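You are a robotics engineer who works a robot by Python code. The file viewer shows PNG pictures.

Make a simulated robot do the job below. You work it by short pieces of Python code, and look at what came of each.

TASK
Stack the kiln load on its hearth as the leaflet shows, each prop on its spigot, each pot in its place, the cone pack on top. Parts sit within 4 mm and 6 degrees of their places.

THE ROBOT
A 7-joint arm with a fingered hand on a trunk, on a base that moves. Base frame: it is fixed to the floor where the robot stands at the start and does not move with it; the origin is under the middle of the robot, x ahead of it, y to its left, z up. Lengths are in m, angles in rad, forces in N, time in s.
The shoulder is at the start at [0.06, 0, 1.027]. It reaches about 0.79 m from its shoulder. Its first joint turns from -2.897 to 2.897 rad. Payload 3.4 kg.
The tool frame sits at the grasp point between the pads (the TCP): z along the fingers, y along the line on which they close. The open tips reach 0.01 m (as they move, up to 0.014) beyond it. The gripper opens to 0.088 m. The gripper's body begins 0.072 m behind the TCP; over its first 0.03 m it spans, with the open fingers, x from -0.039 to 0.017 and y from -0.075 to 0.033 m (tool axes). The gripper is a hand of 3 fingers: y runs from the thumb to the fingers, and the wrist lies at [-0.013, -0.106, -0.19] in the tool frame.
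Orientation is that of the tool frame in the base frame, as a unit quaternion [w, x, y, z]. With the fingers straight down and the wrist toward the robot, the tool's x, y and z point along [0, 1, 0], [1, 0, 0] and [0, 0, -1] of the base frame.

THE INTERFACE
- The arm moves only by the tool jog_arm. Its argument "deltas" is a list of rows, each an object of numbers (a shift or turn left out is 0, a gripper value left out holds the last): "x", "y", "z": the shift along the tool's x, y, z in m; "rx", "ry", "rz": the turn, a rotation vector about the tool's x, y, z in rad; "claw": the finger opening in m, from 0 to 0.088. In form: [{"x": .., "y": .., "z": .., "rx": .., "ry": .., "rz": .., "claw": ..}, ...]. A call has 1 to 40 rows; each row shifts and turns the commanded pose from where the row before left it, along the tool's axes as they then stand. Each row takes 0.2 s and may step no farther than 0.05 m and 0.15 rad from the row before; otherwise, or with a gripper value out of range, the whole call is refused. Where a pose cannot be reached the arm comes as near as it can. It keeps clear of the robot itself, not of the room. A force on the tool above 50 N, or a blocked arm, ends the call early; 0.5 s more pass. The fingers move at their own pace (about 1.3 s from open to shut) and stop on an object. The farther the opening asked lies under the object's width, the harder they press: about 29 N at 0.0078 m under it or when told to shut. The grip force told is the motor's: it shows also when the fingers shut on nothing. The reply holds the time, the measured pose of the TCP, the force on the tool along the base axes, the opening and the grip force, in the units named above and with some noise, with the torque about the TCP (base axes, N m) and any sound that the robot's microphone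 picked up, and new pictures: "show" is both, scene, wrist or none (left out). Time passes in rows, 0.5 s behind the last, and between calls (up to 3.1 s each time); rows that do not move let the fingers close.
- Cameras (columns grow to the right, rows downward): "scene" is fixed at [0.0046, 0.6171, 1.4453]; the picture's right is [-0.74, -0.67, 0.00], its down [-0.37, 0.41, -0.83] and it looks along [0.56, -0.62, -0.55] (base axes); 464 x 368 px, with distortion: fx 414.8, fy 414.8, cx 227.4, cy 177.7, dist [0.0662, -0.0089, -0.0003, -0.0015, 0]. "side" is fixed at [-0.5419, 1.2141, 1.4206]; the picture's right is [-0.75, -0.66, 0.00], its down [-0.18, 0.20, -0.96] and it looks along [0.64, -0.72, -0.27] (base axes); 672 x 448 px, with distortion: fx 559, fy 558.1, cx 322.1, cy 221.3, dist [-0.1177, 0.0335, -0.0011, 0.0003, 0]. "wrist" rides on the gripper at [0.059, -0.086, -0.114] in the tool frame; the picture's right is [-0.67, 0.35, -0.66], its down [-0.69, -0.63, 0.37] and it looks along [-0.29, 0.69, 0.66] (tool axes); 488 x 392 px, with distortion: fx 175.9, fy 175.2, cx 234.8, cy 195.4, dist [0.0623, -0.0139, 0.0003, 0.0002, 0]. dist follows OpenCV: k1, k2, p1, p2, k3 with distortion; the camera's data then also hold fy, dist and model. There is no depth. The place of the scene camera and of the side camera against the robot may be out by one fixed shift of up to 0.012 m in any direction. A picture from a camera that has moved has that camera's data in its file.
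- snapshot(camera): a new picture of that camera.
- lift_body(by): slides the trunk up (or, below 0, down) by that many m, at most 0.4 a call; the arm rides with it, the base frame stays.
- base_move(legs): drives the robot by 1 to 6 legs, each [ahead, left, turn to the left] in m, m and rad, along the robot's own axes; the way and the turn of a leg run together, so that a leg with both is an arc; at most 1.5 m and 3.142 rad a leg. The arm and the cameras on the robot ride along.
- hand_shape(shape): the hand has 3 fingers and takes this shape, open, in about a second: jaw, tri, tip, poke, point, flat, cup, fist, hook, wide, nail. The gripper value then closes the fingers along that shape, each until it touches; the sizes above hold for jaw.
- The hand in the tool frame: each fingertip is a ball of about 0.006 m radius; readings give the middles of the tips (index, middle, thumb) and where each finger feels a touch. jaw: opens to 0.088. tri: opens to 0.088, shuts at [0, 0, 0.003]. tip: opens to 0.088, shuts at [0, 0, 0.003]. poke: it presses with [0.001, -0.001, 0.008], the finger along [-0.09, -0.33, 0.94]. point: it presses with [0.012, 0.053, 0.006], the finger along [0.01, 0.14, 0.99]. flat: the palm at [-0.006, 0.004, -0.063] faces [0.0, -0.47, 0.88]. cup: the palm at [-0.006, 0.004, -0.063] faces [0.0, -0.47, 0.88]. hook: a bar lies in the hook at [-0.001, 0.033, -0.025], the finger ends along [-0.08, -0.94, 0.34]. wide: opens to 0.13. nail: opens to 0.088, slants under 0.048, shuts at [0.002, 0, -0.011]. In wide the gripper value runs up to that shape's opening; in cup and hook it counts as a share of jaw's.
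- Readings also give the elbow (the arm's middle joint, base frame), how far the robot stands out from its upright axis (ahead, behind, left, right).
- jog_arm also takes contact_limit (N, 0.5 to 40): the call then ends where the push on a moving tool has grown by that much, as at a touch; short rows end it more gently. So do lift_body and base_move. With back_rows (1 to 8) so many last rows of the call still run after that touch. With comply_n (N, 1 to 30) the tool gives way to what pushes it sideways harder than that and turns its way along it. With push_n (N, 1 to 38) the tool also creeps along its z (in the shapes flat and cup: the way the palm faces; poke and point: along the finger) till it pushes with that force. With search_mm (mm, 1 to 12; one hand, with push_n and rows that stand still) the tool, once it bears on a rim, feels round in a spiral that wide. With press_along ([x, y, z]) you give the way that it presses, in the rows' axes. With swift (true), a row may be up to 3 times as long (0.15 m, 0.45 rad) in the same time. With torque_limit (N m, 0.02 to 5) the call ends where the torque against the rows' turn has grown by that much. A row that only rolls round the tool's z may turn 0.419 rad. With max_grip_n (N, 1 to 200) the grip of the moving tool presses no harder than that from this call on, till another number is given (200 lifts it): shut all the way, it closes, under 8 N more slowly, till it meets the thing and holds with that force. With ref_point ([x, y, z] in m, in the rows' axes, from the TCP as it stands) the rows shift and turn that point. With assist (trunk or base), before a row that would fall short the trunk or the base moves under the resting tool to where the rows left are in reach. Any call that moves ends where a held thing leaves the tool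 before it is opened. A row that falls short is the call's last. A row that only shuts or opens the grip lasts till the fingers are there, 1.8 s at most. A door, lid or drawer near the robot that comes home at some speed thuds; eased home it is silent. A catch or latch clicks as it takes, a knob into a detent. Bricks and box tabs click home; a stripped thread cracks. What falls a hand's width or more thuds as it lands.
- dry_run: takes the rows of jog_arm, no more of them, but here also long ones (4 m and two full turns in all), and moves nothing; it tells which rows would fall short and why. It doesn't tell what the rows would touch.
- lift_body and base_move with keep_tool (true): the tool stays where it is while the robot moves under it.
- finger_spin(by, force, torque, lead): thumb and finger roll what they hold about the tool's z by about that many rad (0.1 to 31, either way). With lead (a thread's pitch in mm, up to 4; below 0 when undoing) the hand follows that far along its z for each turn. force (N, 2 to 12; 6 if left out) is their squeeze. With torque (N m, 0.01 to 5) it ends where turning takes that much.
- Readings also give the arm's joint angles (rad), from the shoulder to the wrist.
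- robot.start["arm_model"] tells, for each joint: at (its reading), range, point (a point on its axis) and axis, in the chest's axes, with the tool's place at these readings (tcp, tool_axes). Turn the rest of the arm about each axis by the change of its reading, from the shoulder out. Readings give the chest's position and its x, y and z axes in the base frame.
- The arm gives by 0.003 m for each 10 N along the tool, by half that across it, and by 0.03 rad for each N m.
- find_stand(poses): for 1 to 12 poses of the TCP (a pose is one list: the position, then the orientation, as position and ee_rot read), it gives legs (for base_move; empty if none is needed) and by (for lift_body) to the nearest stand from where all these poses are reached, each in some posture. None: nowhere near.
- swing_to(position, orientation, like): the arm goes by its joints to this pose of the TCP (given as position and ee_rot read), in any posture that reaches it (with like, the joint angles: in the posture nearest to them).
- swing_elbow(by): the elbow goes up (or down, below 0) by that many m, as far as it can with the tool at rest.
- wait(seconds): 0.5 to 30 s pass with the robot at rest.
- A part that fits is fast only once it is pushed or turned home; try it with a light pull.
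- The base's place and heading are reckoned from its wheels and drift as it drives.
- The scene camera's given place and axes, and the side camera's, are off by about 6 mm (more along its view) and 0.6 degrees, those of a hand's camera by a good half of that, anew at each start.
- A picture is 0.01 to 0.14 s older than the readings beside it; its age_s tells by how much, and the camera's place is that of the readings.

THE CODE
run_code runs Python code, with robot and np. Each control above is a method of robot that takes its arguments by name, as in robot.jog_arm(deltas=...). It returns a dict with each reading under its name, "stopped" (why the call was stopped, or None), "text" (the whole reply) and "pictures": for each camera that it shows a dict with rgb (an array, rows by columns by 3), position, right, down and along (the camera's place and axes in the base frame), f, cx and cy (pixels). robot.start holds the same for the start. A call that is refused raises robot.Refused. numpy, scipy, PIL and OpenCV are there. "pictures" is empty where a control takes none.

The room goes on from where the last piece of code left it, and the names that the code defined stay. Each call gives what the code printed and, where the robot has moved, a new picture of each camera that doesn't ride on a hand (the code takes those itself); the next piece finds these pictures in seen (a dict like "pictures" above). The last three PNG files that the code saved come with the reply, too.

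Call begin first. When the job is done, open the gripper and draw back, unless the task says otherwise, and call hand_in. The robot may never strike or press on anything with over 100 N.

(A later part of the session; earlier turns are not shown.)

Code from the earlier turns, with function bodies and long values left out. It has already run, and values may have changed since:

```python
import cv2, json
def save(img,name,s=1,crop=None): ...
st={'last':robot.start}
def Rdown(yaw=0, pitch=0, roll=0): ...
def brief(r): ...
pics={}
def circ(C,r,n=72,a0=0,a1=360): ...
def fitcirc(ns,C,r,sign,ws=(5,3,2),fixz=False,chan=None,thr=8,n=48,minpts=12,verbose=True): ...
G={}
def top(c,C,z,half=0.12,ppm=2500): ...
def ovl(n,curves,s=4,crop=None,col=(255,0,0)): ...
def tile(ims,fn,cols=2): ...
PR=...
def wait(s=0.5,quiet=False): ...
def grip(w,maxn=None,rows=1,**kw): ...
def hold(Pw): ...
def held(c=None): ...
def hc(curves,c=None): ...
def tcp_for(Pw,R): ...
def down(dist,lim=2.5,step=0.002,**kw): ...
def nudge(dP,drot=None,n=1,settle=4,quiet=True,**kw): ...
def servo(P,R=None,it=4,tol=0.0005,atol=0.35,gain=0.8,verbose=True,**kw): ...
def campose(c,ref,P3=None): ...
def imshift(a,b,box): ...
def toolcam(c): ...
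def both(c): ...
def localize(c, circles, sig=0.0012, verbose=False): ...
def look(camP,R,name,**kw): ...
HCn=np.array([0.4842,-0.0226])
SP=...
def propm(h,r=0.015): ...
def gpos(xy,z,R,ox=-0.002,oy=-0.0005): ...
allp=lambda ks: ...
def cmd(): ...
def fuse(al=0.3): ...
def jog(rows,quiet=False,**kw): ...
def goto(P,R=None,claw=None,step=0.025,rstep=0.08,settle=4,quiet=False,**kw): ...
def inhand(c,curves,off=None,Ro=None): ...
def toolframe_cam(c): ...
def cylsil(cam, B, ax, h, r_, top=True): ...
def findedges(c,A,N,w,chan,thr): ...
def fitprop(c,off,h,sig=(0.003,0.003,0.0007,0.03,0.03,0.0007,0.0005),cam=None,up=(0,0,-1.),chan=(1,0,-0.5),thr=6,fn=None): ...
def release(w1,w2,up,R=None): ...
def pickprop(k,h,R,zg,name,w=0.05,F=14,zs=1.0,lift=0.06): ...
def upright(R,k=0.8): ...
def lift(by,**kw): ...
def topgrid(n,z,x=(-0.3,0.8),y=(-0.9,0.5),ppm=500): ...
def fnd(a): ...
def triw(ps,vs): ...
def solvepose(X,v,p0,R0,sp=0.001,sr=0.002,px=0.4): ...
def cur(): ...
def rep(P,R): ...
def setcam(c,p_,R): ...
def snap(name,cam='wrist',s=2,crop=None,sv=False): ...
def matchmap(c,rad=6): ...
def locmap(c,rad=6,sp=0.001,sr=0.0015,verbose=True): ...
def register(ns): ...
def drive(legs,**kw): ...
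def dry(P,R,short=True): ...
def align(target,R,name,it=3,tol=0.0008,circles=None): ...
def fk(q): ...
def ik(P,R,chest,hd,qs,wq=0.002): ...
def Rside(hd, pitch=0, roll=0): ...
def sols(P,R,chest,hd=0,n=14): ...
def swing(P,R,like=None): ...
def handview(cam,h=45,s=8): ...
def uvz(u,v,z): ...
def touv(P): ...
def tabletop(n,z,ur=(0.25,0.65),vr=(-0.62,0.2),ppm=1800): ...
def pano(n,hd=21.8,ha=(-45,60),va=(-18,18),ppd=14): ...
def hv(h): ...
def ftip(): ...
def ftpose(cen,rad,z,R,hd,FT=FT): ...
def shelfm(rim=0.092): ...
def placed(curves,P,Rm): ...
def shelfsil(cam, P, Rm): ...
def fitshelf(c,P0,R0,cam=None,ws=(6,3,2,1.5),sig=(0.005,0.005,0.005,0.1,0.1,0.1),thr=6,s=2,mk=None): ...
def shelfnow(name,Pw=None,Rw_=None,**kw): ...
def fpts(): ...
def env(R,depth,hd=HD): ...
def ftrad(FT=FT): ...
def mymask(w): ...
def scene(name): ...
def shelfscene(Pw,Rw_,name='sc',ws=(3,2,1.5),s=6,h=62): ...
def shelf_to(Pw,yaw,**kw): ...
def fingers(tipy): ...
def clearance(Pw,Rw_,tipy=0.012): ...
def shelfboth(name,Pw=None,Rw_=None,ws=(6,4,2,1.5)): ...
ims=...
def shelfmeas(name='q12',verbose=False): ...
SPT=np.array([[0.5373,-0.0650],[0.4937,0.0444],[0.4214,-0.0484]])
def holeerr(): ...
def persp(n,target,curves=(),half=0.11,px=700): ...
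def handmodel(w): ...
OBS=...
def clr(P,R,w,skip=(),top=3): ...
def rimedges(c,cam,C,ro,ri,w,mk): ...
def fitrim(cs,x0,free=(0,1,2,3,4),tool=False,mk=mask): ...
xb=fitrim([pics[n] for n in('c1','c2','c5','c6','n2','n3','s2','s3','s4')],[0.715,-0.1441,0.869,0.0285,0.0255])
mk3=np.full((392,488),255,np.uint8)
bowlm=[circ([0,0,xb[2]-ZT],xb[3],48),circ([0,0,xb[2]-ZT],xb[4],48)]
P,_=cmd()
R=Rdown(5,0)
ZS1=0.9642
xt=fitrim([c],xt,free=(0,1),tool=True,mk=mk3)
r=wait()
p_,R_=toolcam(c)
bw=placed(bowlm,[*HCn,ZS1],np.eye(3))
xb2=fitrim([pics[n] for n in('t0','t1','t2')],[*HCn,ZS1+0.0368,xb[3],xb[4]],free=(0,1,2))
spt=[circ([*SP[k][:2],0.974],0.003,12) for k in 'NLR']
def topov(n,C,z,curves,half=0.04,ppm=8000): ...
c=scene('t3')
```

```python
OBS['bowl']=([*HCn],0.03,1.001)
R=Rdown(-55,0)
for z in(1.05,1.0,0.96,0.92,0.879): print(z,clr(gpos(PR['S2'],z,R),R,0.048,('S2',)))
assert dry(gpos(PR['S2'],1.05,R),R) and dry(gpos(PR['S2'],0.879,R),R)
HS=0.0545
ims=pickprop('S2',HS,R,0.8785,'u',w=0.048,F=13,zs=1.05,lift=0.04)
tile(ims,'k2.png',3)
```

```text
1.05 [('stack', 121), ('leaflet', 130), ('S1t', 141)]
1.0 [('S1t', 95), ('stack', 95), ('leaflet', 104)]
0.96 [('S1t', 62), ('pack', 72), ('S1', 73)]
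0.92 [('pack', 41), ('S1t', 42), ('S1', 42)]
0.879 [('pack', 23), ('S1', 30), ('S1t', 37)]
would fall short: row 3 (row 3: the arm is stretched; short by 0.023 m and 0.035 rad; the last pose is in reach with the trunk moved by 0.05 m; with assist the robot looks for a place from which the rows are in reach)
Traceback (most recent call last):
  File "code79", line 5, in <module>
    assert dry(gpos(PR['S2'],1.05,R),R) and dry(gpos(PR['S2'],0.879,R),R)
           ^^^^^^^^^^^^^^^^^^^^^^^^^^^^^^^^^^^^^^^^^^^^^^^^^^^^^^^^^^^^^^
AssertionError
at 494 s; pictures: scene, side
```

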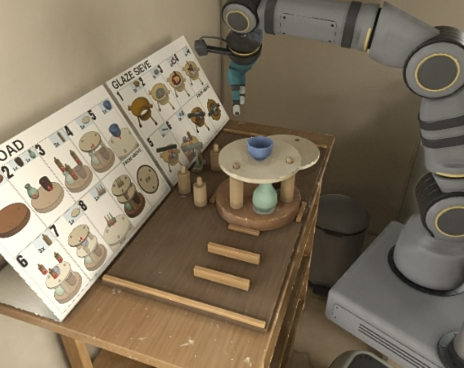

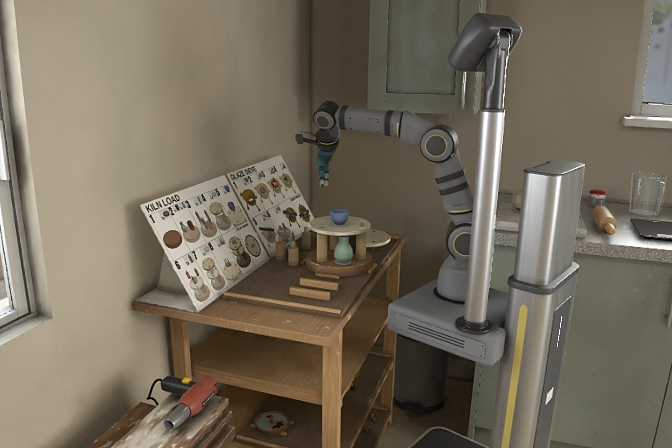

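```python
lift(0.07,keep_tool=True)
def armclr(zt=1.001):
    r=st['last'];pts=fk(r['joint angles'])[2];ch=np.array(r['chest position']);A=np.array(r['chest axes']).T
    Rw,tw=st['W'];E,Wr=[Rw@(ch+A@pts[i])+tw for i in(3,5)];L_=E+np.linspace(0,1,20)[:,None]*(Wr-E)
    a=np.hypot(*(L_[:,:2]-HCn).T)-0.092;b=L_[:,2]-zt
    print('forearm axis to stack mm',np.round(np.where(a>0,np.hypot(a,np.clip(b,0,None)),b).min()*1000),'elbow',E.round(3),'wrist',Wr.round(3))
R=Rdown(-42,0)
for z in(0.92,0.879): print(z,clr(gpos(PR['S2'],z,R),R,0.048,('S2',)))
assert dry(gpos(PR['S2'],1.03,R),R) and dry(gpos(PR['S2'],0.879,R),R)
goto([0.60,0.05,1.06],R,claw=0.048,quiet=True)
goto(gpos(PR['S2'],0.96,R),R,quiet=True);armclr()
HS=0.0545
ims=pickprop('S2',HS,R,0.8785,'u',w=0.048,F=13,zs=0.95,lift=0.04);armclr()
tile(ims,'k2.png',3)
```

```text
t 496.0 p [0.532  0.005  1.0796] F [0.2, -0.4, 0.2] T [0.0, -0.01, 0.01] w 0.0807 g 0.0 
0.92 [('S1t', 36), ('S1', 37), ('pack', 43)]
0.879 [('S1', 23), ('pack', 26), ('S1t', 29)]
every row is in reach
every row is in reach
forearm axis to stack mm 167.0 elbow [ 0.288 -0.001  1.217] wrist [0.57  0.119 1.154]
foot mm [-2.9 -0.7 91.6] lean deg [ 0.1 -0. ] h,r [0.0539 0.015 ] n 70 res 0.26
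world [0.6549 0.0568 0.8327] [0.656, 0.0571]
foot mm [-1.7 -1.3 44.2] lean deg [0.2 0.1] h,r [0.0544 0.0147] n 59 res 0.3
t 507.2 p [0.6575 0.0636 0.8753] F [-0.2, -0.4, 0.1] T [0.01, -0.03, 0.0] w 0.0209 g 12.8 
[[0.0042, 0.0119, 0.0036], [-0.0082, 0.0127, 0.0034], [0.0001, -0.016, 0.0022]]
t 509.6 p [0.6561 0.0635 0.9149] F [0.7, -0.1, -0.8] T [-0.04, -0.03, 0.01] w 0.0209 g 13.4 
[-0.15, 0.1, -0.47]
foot mm [-2.3 -1.4 44.1] lean deg [-0.3  0.3] h,r [0.0546 0.0152] n 50 res 0.18
forearm axis to stack mm 125.0 elbow [0.296 0.008 1.203] wrist [0.57  0.12  1.105]
at 510 s; pictures: scene, side, k2.png
```

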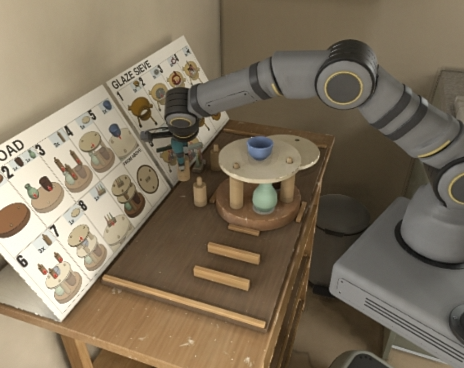

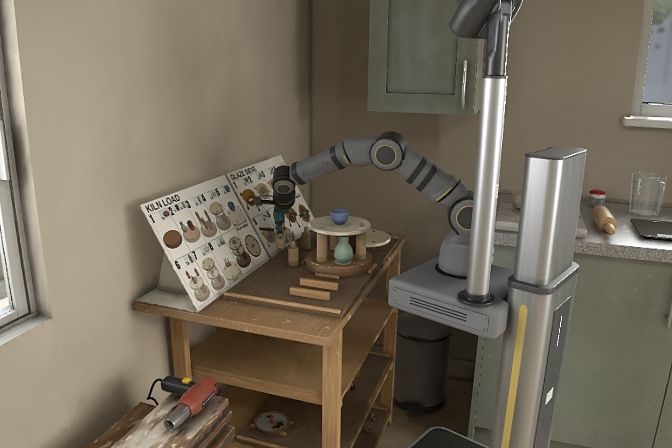

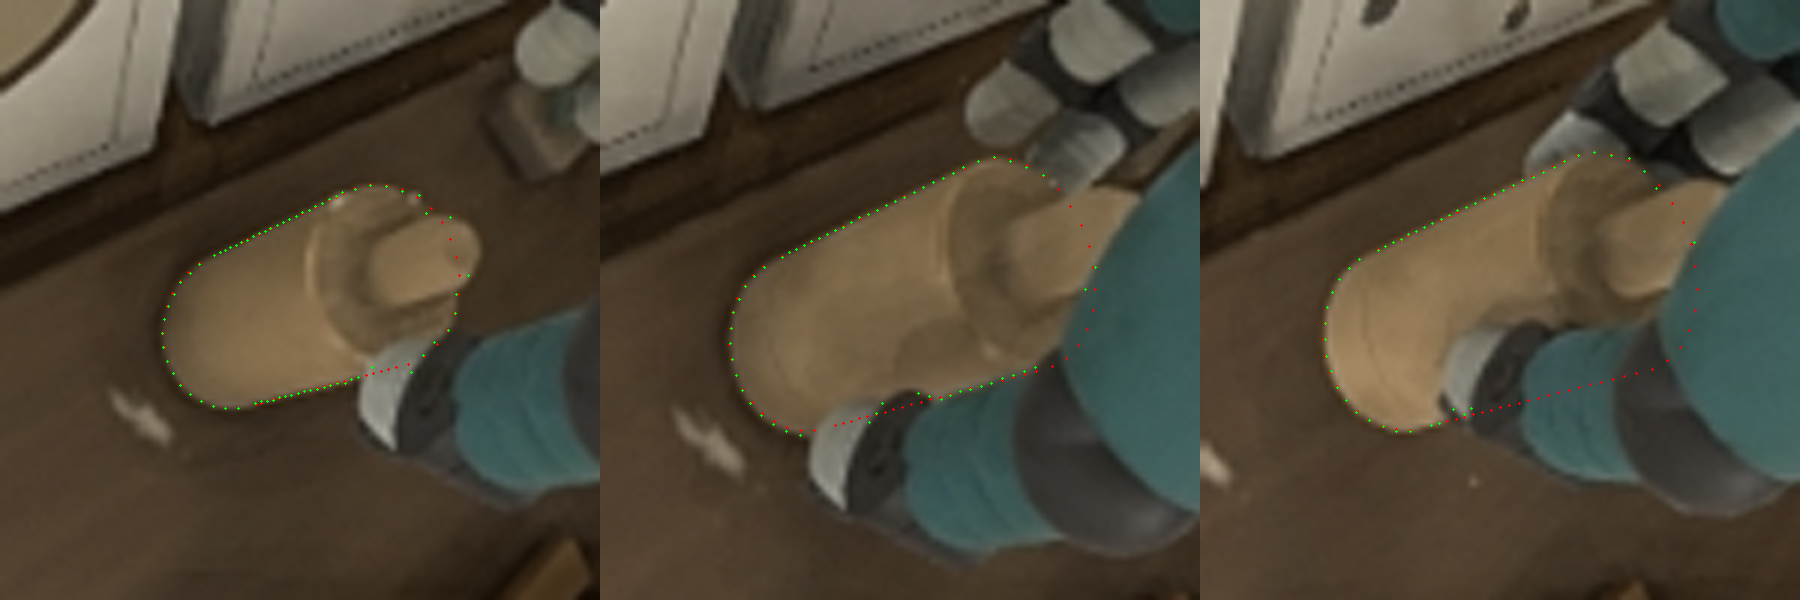

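```python
SP2={k:np.r_[v,0.9636] for k,v in zip('RLN',SPT)}
tile([topov('t1',SP2[k],0.9725,[circ(SP2[k],0.0035,16)],0.015,14000) for k in 'RLN']+[topov('t0',SP2[k],0.974,[circ(SP2[k],0.003,16)],0.015,14000) for k in 'RLN'],'s1.png',3)
def placeshort(k,yaw,name):
    R=upright(Rdown(yaw,0),0.6);T=SP2[k]
    print('clear',clr(tcp_for(T,R),R,0.046,('stack','sp'+k)))
    goto(tcp_for(T+[0,0,0.055],R),R,step=0.018,quiet=True)
    goto(tcp_for(T+[0,0,0.018],R),R,step=0.01,contact_limit=3,quiet=True)
    c=snap(name+'a');x,im=fitprop(c,st['off'],HS,chan=(0,0.3,0.7))
    if np.abs(x[:2]-st['off'][:2]).max()<0.0025: st['off']=np.r_[(x[:2]+st['off'][:2])/2,st['off'][2]]
    align(T+[0,0,0.018],R,name+'b')
    r=down(0.022,lim=4,step=0.002);r=wait();print('foot',held()[0],r['mean force'])
    c=snap(name+'c');locmap(c);p_,R_=toolcam(c);ft=p_+R_@st['off'];print('foot by pic',ft)
    st['ft']=ft;st['Rp']=R
    return [im,ovl(c,placed(propm(HS),T,np.eye(3)),6,(170,185,270,285))]
goto([0.64,0.045,0.99],R,step=0.015,quiet=True);goto([0.60,0.0,1.06],Rdown(-15,0),step=0.018,quiet=True)
ims=placeshort('R',15,'v');tile(ims,'k2.png',2)
```

```text
clear [('bowl', 18), ('spN', 84), ('spL', 107)]
foot mm [-2.9 -1.4 44.1] lean deg [0.6 0.7] h,r [0.0545 0.0153] n 43 res 0.18
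  foot err by picture [-0.3  0.2 -0.6]  by readings [0.6 0.3 0.5]
t 521.5 p [ 0.5392 -0.058   1.0062] F [-0.3, -0.3, 1.9] T [0.01, 0.01, 0.0] w 0.0215 g 13.4 STOP:stopped in row 12: the force on the tool changed by as much as was asked; the commanded pose now lies on the row's line, as far along as the tool got
t 522.0 p [ 0.5392 -0.0581  1.0062] F [-0.3, 0.2, 1.4] T [0.01, -0.02, 0.03] w 0.0215 g 13.2 
foot [ 0.5378 -0.0675  0.9621] [-0.08, 0.66, 1.33]
locmap n 361 res 0.2 d mm [0.6 0.9 0.3] deg [-0.   -0.03  0.04]
foot by pic [ 0.5378 -0.0671  0.9632]
at 522 s; pictures: scene, side, s1.png, k2.png
```

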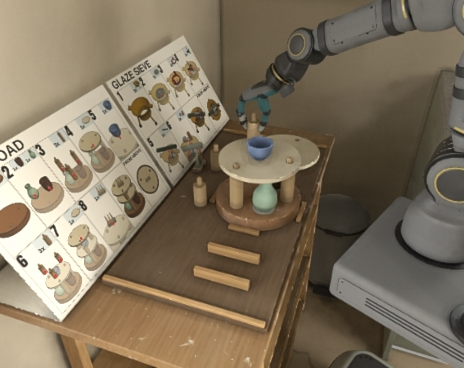

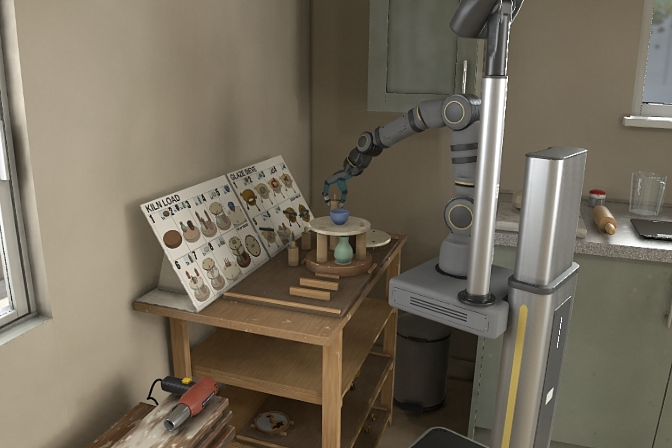

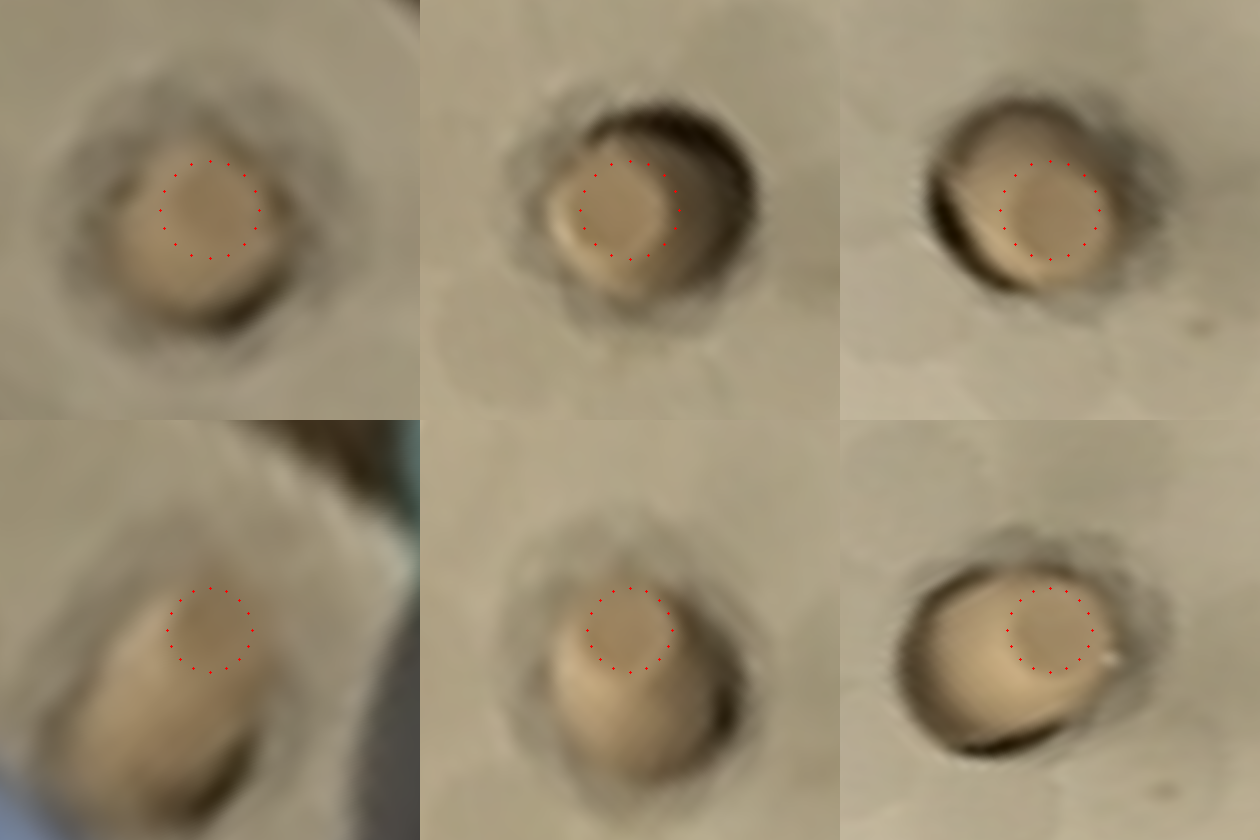

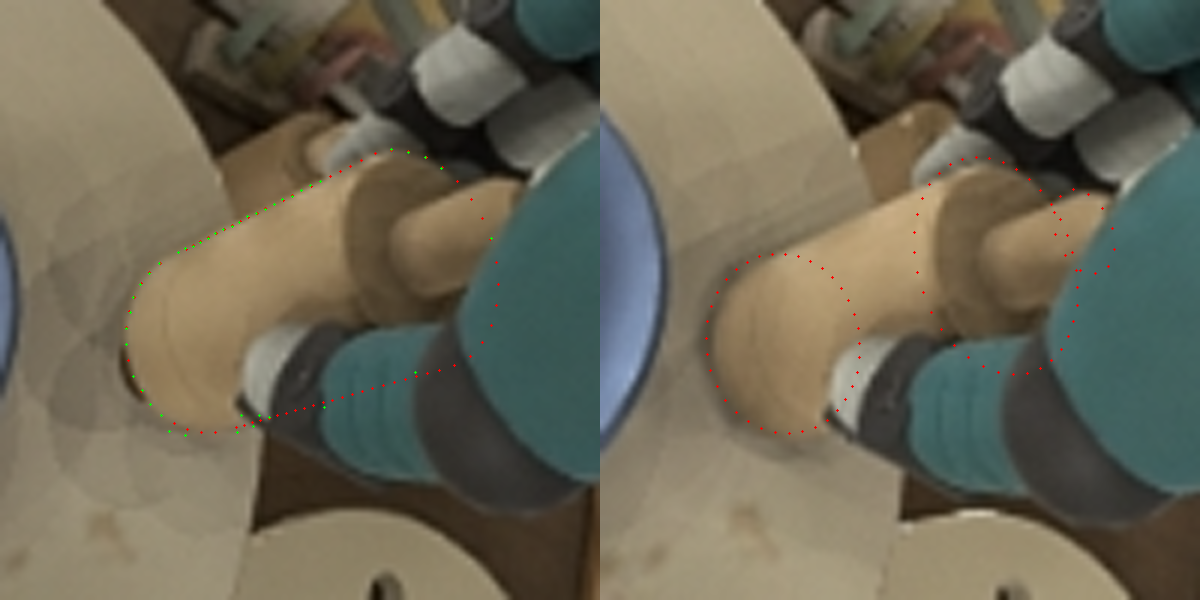

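```python
nudge([0,0.0012,0.0002]);print(st['last']['mean force'])
release(0.036,0.046,0.06,st['Rp'])
c=snap('v3');locmap(c)
xw,imw=fitprop(c,SP2['R'],HS,cam=c,up=(0,0,1.),sig=(0.002,0.002,0.0005,0.003,0.003,0.002,0.0005),chan=(1,0,-1))
for k in('S2','S2t'): OBS.pop(k)
OBS['upR']=(SP2['R'][:2],0.015,1.019);OBS['upRt']=(SP2['R'][:2],0.006,1.039)
R=Rdown(-55,0)
for z in(1.07,1.0,0.96,0.92,0.879): print(z,clr(gpos(PR['S1'],z,R),R,0.048,('S1',)))
assert dry(gpos(PR['S1'],1.07,R),R) and dry(gpos(PR['S1'],0.879,R),R)
goto(gpos(PR['S1'],1.07,R),R,claw=0.048,quiet=True)
goto(gpos(PR['S1'],0.97,R),R,step=0.015,contact_limit=4,quiet=True);armclr(1.039)
ims=pickprop('S1',HS,R,0.8790,'w',w=0.048,F=13,zs=0.96,lift=0.04);armclr(1.039)
tile([imw]+ims,'k2.png',2)
```

```text
[0.36, -0.12, 1.02]
locmap n 374 res 0.26 d mm [0.3 0.2 0.8] deg [ 0.03 -0.01  0.05]
foot mm [537.8 -66.3 963.6] lean deg [-0. -0.] h,r [0.0555 0.0151] n 61 res 0.34
1.07 [('stack', 103), ('upR', 110), ('upRt', 111)]
1.0 [('stack', 45), ('spL', 84), ('upR', 93)]
0.96 [('stack', 33), ('spL', 79), ('hearth', 92)]
0.92 [('stack', 33), ('hearth', 55), ('spL', 68)]
0.879 [('stack', 22), ('hearth', 27), ('spL', 43)]
every row is in reach
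every row is in reach
forearm axis to stack mm 144.0 elbow [ 0.263 -0.012  1.245] wrist [0.52  0.146 1.16 ]
foot mm [-2.2 -0.4 90.8] lean deg [-0.  -0.1] h,r [0.0539 0.015 ] n 71 res 0.24
world [0.5879 0.0671 0.8326] [0.5896, 0.067]
foot mm [-3.5 -0.3 47. ] lean deg [0.2 0.1] h,r [0.0537 0.0142] n 62 res 0.39
t 545.2 p [0.5915 0.0747 0.8791] F [-0.5, 0.8, -0.1] T [0.01, 0.02, -0.02] w 0.0218 g 9.2 
[[0.0029, 0.0109, 0.003], [-0.0072, 0.0148, 0.0029], [0.0007, -0.0155, 0.0024]]
t 547.6 p [0.5932 0.0761 0.9197] F [-0.4, -0.3, -0.1] T [0.01, -0.02, -0.01] w 0.0208 g 12.9 
[-0.15, 0.12, -0.91]
foot mm [-4.1 -0.6 46.9] lean deg [-1.7 -1.7] h,r [0.0545 0.0153] n 52 res 0.26
forearm axis to stack mm 104.0 elbow [ 0.276 -0.001  1.229] wrist [0.523 0.148 1.109]
at 548 s; pictures: scene, side, k2.png
```

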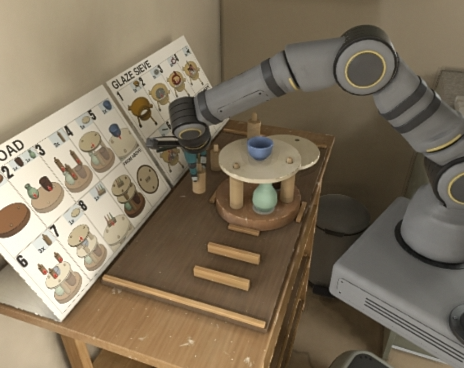

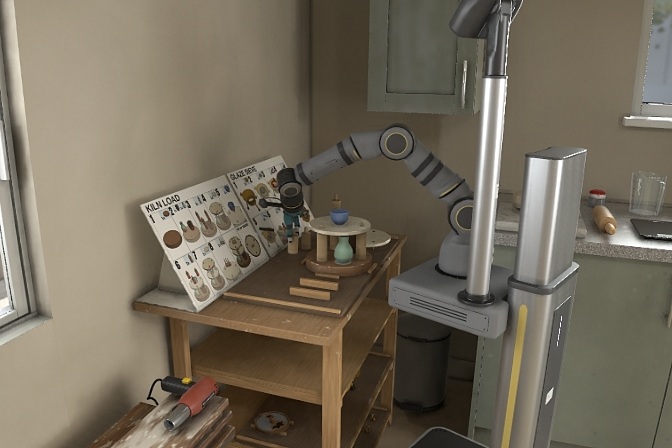

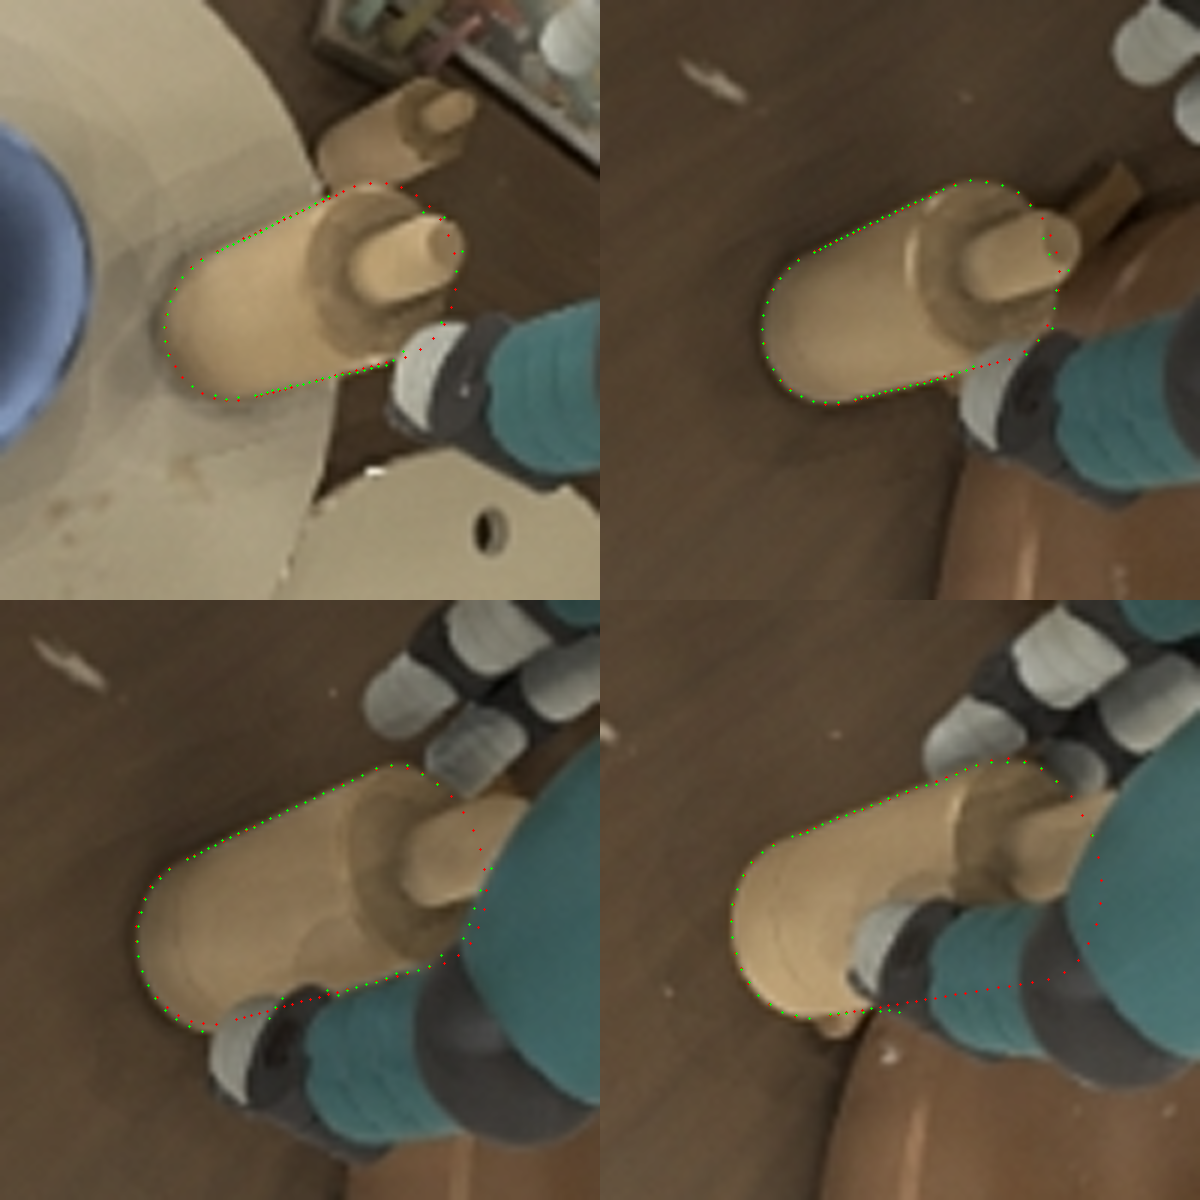

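```python
P,_=cmd();goto([P[0]+0.003,P[1]+0.003,1.065],R,step=0.015,quiet=True)
c=snap('w3');x,im=fitprop(c,st['off'],HS);st['off']=x[:3].copy();st['fit']=x
ims=placeshort('L',-25,'x');tile([im]+ims,'k2.png',3)
```

```text
foot mm [-4.1 -0.9 46.9] lean deg [-1.7 -1.2] h,r [0.0545 0.0152] n 51 res 0.19
clear [('bowl', 26), ('upR', 65), ('upRt', 71)]
foot mm [-5.  -0.9 47. ] lean deg [ 1.5 -0.4] h,r [0.054 0.015] n 52 res 0.43
  foot err by picture [ 2.7  1.  -1.2]  by readings [ 3.2  0.5 -1.2]
  foot err by picture [-0.1 -0.3 -0.7]  by readings [-0.3 -1.4 -0.8]
t 559.2 p [0.498  0.0549 1.0102] F [0.2, -0.9, -0.3] T [0.02, 0.0, -0.02] w 0.0211 g 12.9 STOP:stopped in row 12: the force on the tool changed by as much as was asked; the commanded pose now lies on the row's line, as far along as the tool got
t 559.7 p [0.4981 0.055  1.0103] F [0.6, 0.3, -0.3] T [0.04, 0.01, 0.01] w 0.0211 g 13.1 
foot [0.4948 0.0447 0.9635] [-0.14, 0.16, -0.71]
locmap n 373 res 0.28 d mm [ 0.8  0.5 -0.4] deg [-0.03 -0.03  0.02]
foot by pic [0.494  0.0437 0.9642]
at 560 s; pictures: scene, side, k2.png
```

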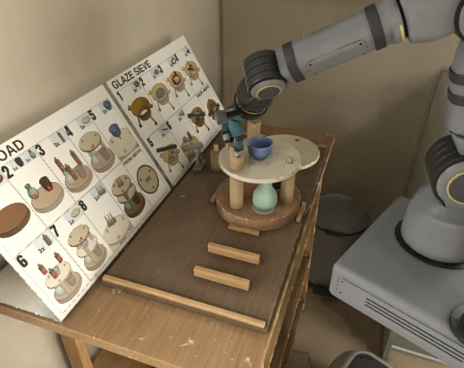

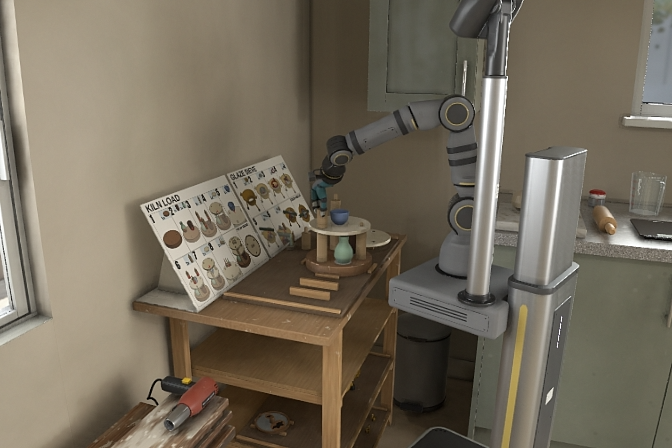

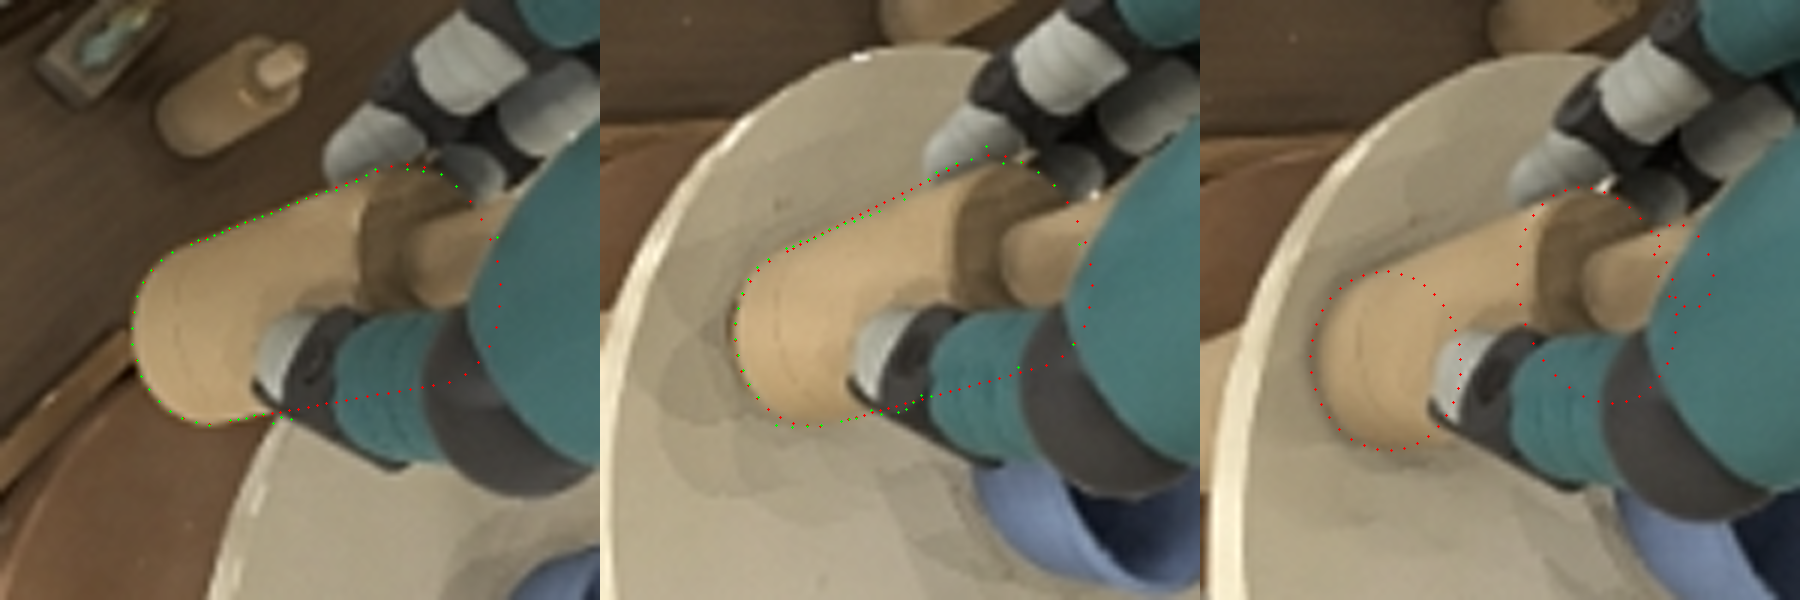

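```python
release(0.036,0.046,0.065,st['Rp'])
c=snap('x3');locmap(c)
xw,imw=fitprop(c,SP2['L'],HS,cam=c,up=(0,0,1.),sig=(0.002,0.002,0.0005,0.003,0.003,0.002,0.0005),chan=(1,0,-1))
for k in('S1','S1t','pack'): OBS.pop(k)
OBS['upL']=(SP2['L'][:2],0.015,1.019);OBS['upLt']=(SP2['L'][:2],0.006,1.039)
for i,xy in enumerate([(0.6937,-0.0244),(0.7002,-0.0379),(0.7095,-0.0525)]): OBS['cone%d'%i]=(xy,0.007,0.892);OBS['base%d'%i]=(xy,0.018,0.847)
for yw in(-65,-55,-45,-35): print(yw,clr(gpos(PR['S3'],0.879,Rdown(yw)),Rdown(yw),0.048,('S3',),4))
R=Rdown(-52,0)
for z in(1.07,1.0,0.96,0.92): print(z,clr(gpos(PR['S3'],z,R),R,0.048,('S3',)))
dry(gpos(PR['S3'],1.07,R),R);dry(gpos(PR['S3'],0.879,R),R)
tile([imw],'k2.png',1)
```

```text
locmap n 424 res 0.28 d mm [0.5 1.3 0.3] deg [-0.01  0.03  0.06]
foot mm [493.9  42.9 963.6] lean deg [0. 0.] h,r [0.0545 0.015 ] n 66 res 0.18
-65 [('cone0', 27), ('stack', 30), ('cone1', 31), ('base0', 32)]
-55 [('stack', 24), ('cone2', 31), ('base2', 33), ('cone0', 33)]
-45 [('upRt', 19), ('stack', 21), ('upR', 21), ('cone2', 26)]
-35 [('upRt', 2), ('upR', 8), ('stack', 18), ('cone2', 20)]
1.07 [('upR', 104), ('upRt', 106), ('stack', 121)]
1.0 [('stack', 76), ('upRt', 82), ('upR', 89)]
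0.96 [('upRt', 59), ('upR', 62), ('stack', 66)]
0.92 [('cone2', 37), ('cone0', 42), ('upR', 43)]
every row is in reach
every row is in reach
at 564 s; pictures: scene, side, k2.png
```

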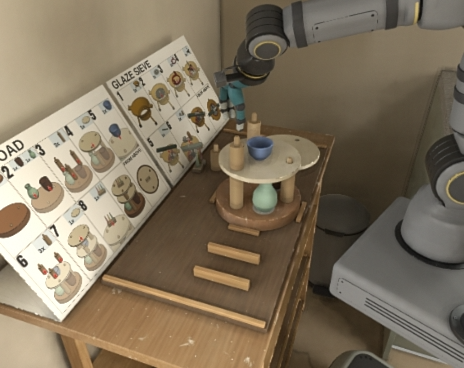

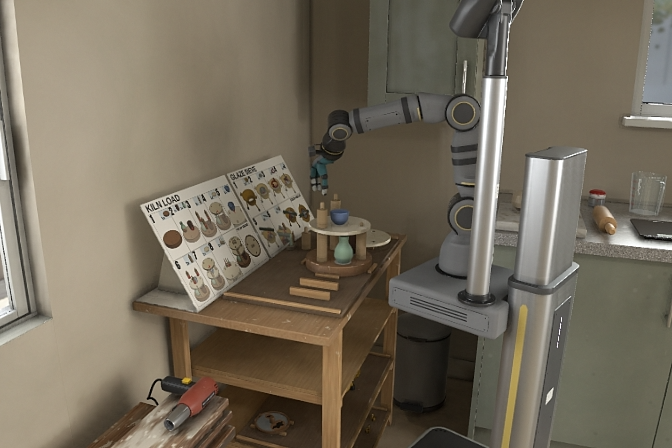

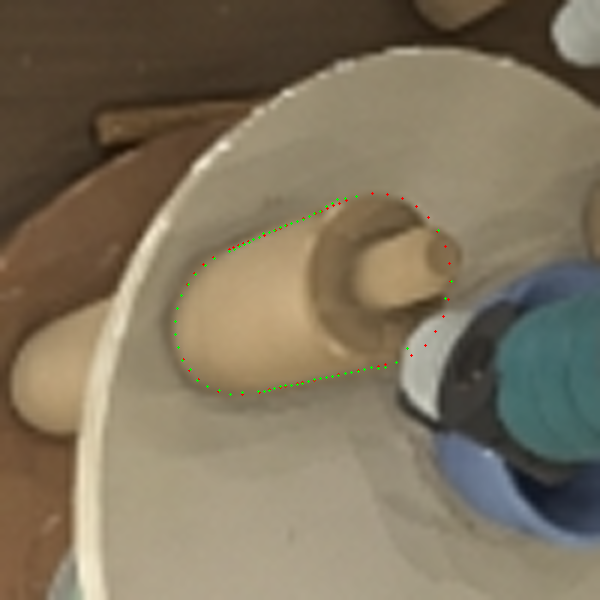

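```python
def armclr2(dz=0,rad=0.048):
    r=st['last'];pts=fk(r['joint angles'])[2];ch=np.array(r['chest position']);A=np.array(r['chest axes']).T
    Rw,tw=st['W'];E,E2,Wr=[Rw@(ch+A@pts[i])+tw for i in(3,4,5)];t=np.linspace(0,1,30)[:,None];W=E2+t*(Wr-E2)+t*[0,0,dz];out={}
    for k,(c_,rd,zt) in OBS.items():
        a=np.hypot(*(W[:,:2]-c_).T)-rd;b=W[:,2]-zt;out[k]=(np.where((a>0)&(b>0),np.hypot(a,b),np.maximum(a,b))-rad).min()
    o_=[(k,round(float(v)*1000)) for k,v in sorted(out.items(),key=lambda t:t[1])[:3]];print('forearm',o_,'elbow',E.round(3));return o_[0][1]
R=Rdown(-57,0)
goto([0.60,-0.01,1.085],Rdown(-45,0),claw=0.048,quiet=True)
goto(gpos(PR['S3'],1.05,R),R,quiet=True)
goto(gpos(PR['S3'],0.95,R),R,step=0.015,contact_limit=4,quiet=True);armclr2()
assert armclr2(-0.072)>10
ims=pickprop('S3',HS,R,0.8795,'y',w=0.048,F=13,zs=0.945,lift=0.05);armclr2()
tile(ims,'k2.png',3)
```

```text
forearm [('upRt', 84), ('upLt', 89), ('upR', 96)] elbow [ 0.305 -0.046  1.218]
forearm [('upRt', 39), ('upR', 44), ('upLt', 46)] elbow [ 0.305 -0.046  1.218]
foot mm [-1.7 -0.3 90.4] lean deg [ 0.  -0.1] h,r [0.054  0.0151] n 68 res 0.18
world [ 0.6662 -0.0725  0.8328] [0.6672, -0.072]
foot mm [-0.4 -0.9 46.5] lean deg [-0.1 -0.1] h,r [0.0535 0.015 ] n 65 res 0.28
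t 579.9 p [ 0.6691 -0.0633  0.8797] F [-0.9, 0.6, -0.5] T [0.02, 0.0, 0.03] w 0.0212 g 13.3 
[[0.0054, 0.0139, 0.004], [-0.0078, 0.0131, 0.0029], [-0.0009, -0.0155, 0.0025]]
t 582.4 p [ 0.6695 -0.0648  0.9305] F [-1.0, -0.7, -1.7] T [-0.01, -0.06, 0.03] w 0.0207 g 12.8 
[-0.12, 0.28, -0.81]
foot mm [-0.3 -1.1 46.5] lean deg [-0.2 -0.9] h,r [0.0542 0.015 ] n 54 res 0.19
forearm [('upRt', 70), ('upLt', 74), ('upR', 81)] elbow [ 0.309 -0.042  1.213]
at 582 s; pictures: scene, side, k2.png
```

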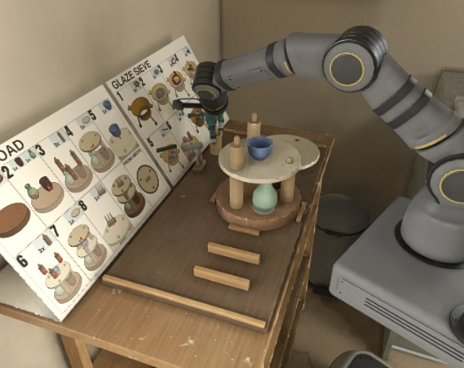

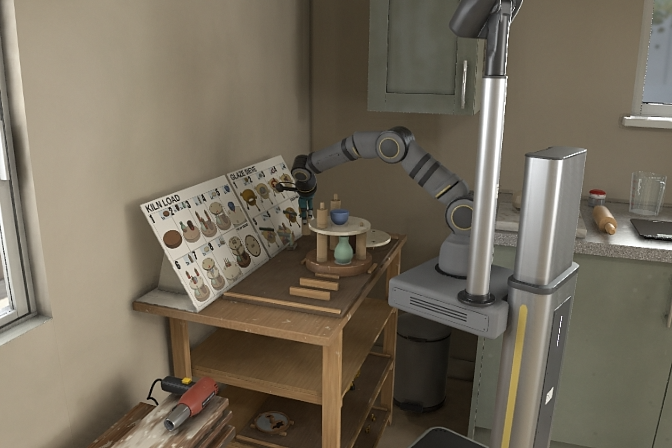

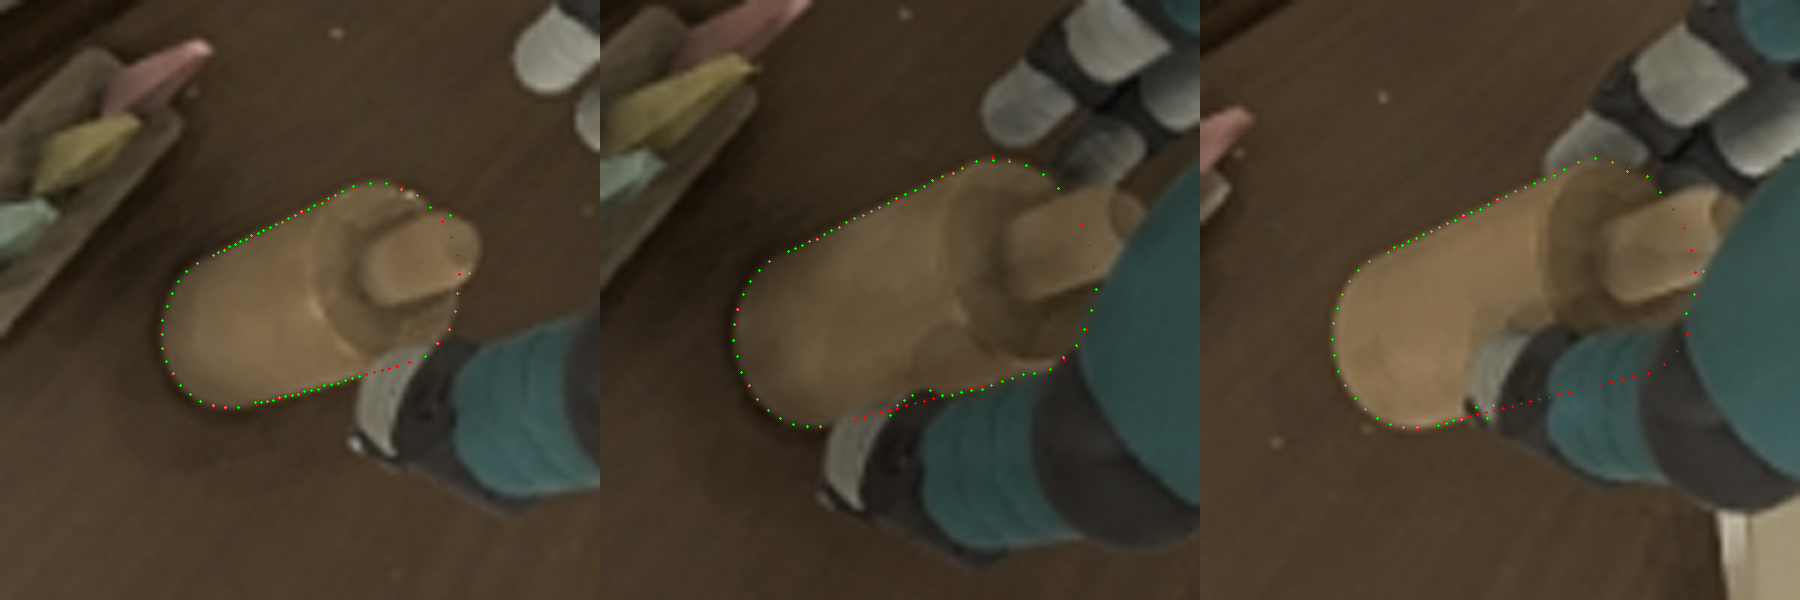

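```python
for k in('S3','S3t'): OBS.pop(k)
P,_=cmd();goto([P[0]-0.003,P[1]-0.003,1.04],R,step=0.015,quiet=True);c=snap('y3');locmap(c)
goto([0.65,-0.13,1.09],Rdown(-30,0),step=0.02,quiet=True);c=snap('y4');locmap(c)
goto([0.50,-0.16,1.09],Rdown(-25,0),step=0.02,quiet=True)
lift(-0.08,keep_tool=True)
R=Rdown(-25,0);ok=dry(tcp_for(SP2['N']+[0,0,0.055],R),R) and dry(tcp_for(SP2['N'],R),R)
assert ok
goto(tcp_for(SP2['N']+[0,-0.02,0.075],R),R,step=0.02,quiet=True)
c=snap('y5');x,im=fitprop(c,st['off'],HS,chan=(1,0,-1))
ims=placeshort('N',-25,'z');tile([im]+ims,'k2.png',3)
```

```text
locmap n 154 res 0.56 d mm [ 0.5 -0.4 -0.3] deg [-0.05  0.02  0.01]
locmap n 174 res 0.42 d mm [ 0.3 -0.  -0.1] deg [-0.03  0.01  0.01]
t 591.2 p [ 0.5026 -0.1546  1.0905] F [-0.3, 0.1, -0.3] T [0.0, -0.03, 0.01] w 0.0208 g 13.3 
every row is in reach
every row is in reach
foot mm [-0.8 -1.3 46.6] lean deg [ 0.  -0.4] h,r [0.0544 0.0151] n 51 res 0.19
clear [('bowl', 12), ('upR', 56), ('upRt', 61)]
foot mm [-1.3 -1.4 46.5] lean deg [0.  0.3] h,r [0.0544 0.0154] n 48 res 0.28
  foot err by picture [ 2.3  0.3 -1.6]  by readings [ 2.1  1.3 -2.9]
  foot err by picture [-0.3 -0.  -2.1]  by readings [-0.5 -0.4 -2.2]
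t 601.2 p [ 0.4266 -0.0432  1.0111] F [0.6, 0.7, 1.2] T [0.0, -0.01, 0.02] w 0.0219 g 13.0 STOP:stopped in row 12: the force on the tool changed by as much as was asked; the commanded pose now lies on the row's line, as far along as the tool got
t 601.8 p [ 0.4266 -0.0431  1.0111] F [0.6, 1.0, 0.9] T [0.05, -0.03, 0.04] w 0.0219 g 13.2 
foot [ 0.424  -0.0486  0.9646] [0.3, 0.26, 1.57]
locmap n 228 res 0.25 d mm [ 1.  -0.5  0.9] deg [-0.02 -0.07 -0.03]
foot by pic [ 0.4221 -0.0488  0.9645]
at 602 s; pictures: scene, side, k2.png
```

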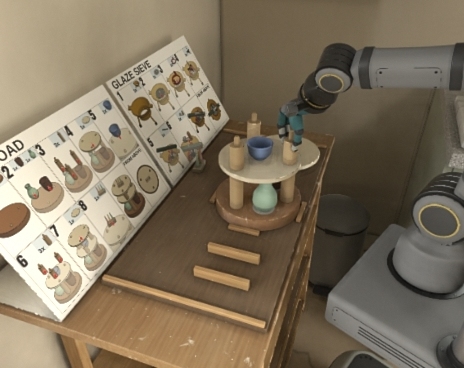

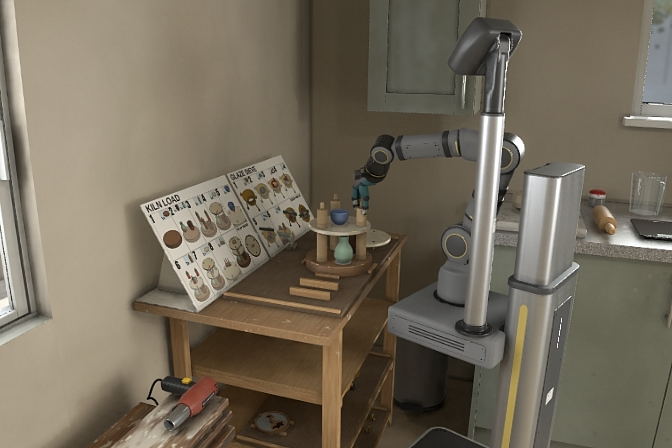

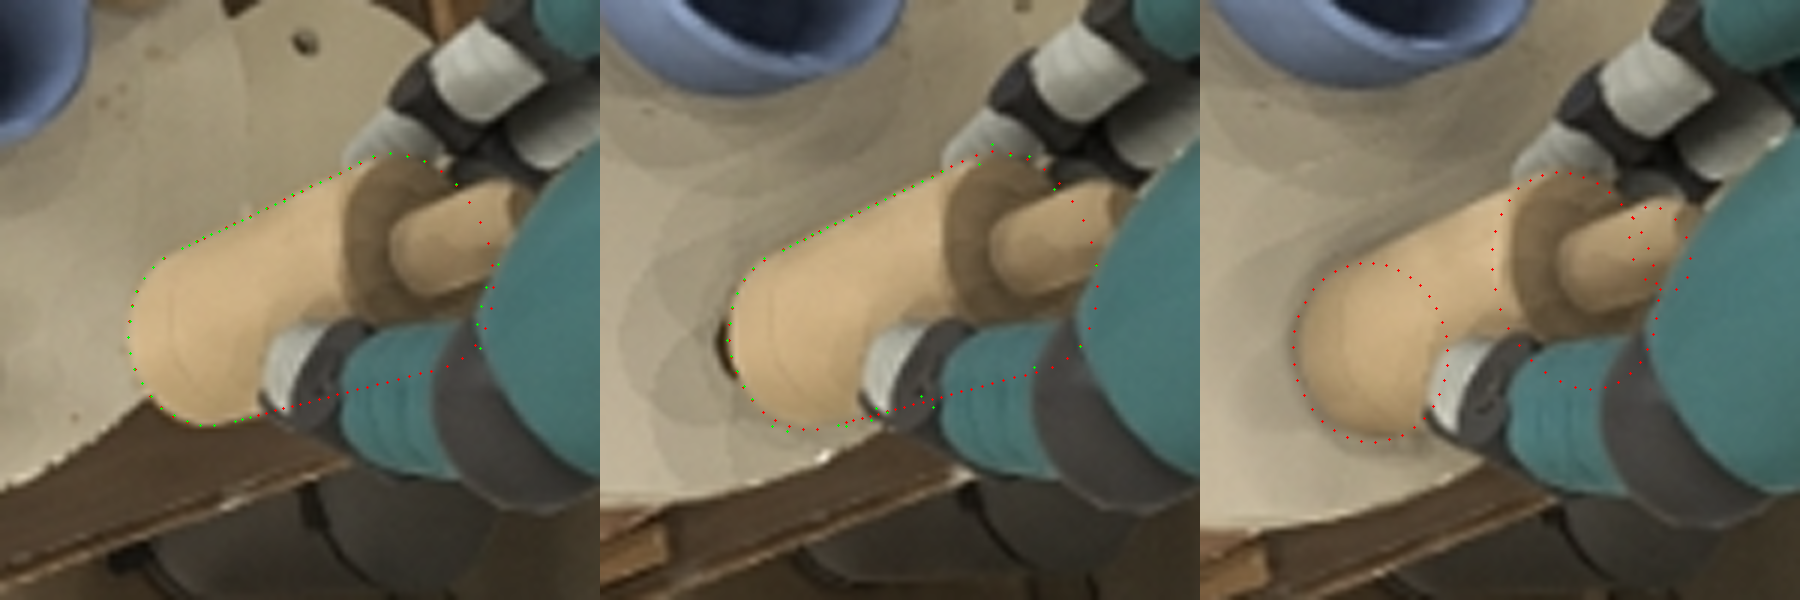

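```python
import inspect
print(OBS.keys())
print(cur())
```

```text
dict_keys(['stack', 'hearth', 'shelfR', 'bowl', 'spN', 'spL', 'spR', 'upR', 'upRt', 'upL', 'upLt', 'cone0', 'base0', 'cone1', 'base1', 'cone2', 'base2'])
(array([ 0.4259, -0.0485,  1.0111]), array([[ 0.4235,  0.9058, -0.01  ],
       [ 0.9059, -0.4235,  0.0008],
       [-0.0035, -0.0094, -0.9999]]))
at 602 s; pictures: none, as the robot has not moved
```

```python
print(OBS)
r=release(0.036,0.046,0.065,st['Rp']);brief(r)
c=snap('uN1');locmap(c)
x,im=fitprop(c,np.r_[SPT[2],0.9636],HS,cam=c,up=(0,0,1.),chan=(1,0,-1))
save(im,'a.png',1);save(c['rgb'],'b.png',2)
```

```text
{'stack': ([np.float64(0.4842), np.float64(-0.0226)], 0.092, 0.9645), 'hearth': ([np.float64(0.4842), np.float64(-0.0226)], 0.1, 0.864), 'shelfR': (array([ 0.5554, -0.2339]), 0.092, 0.8625), 'bowl': ([np.float64(0.4842), np.float64(-0.0226)], 0.03, 1.001), 'spN': (array([ 0.4211, -0.0479]), 0.006, 0.975), 'spL': (array([0.4939, 0.0447]), 0.006, 0.975), 'spR': (array([ 0.5376, -0.0647]), 0.006, 0.975), 'upR': (array([ 0.5373, -0.065 ]), 0.015, 1.019), 'upRt': (array([ 0.5373, -0.065 ]), 0.006, 1.039), 'upL': (array([0.4937, 0.0444]), 0.015, 1.019), 'upLt': (array([0.4937, 0.0444]), 0.006, 1.039), 'cone0': ((0.6937, -0.0244), 0.007, 0.892), 'base0': ((0.6937, -0.0244), 0.018, 0.847), 'cone1': ((0.7002, -0.0379), 0.007, 0.892), 'base1': ((0.7002, -0.0379), 0.018, 0.847), 'cone2': ((0.7095, -0.0525), 0.007, 0.892), 'base2': ((0.7095, -0.0525), 0.018, 0.847)}
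t 607.1 p [ 0.426  -0.0422  1.0736] F [0.1, 1.2, -0.1] T [-0.01, -0.01, -0.01] w 0.0443 g 0.1 
locmap n 304 res 0.25 d mm [ 0.2 -0.   0.3] deg [ 0.   -0.01 -0.04]
foot mm [422.4 -49.4 963.7] lean deg [-0. -0.] h,r [0.0548 0.015 ] n 64 res 0.23
at 607 s; pictures: scene, side, a.png, b.png
```

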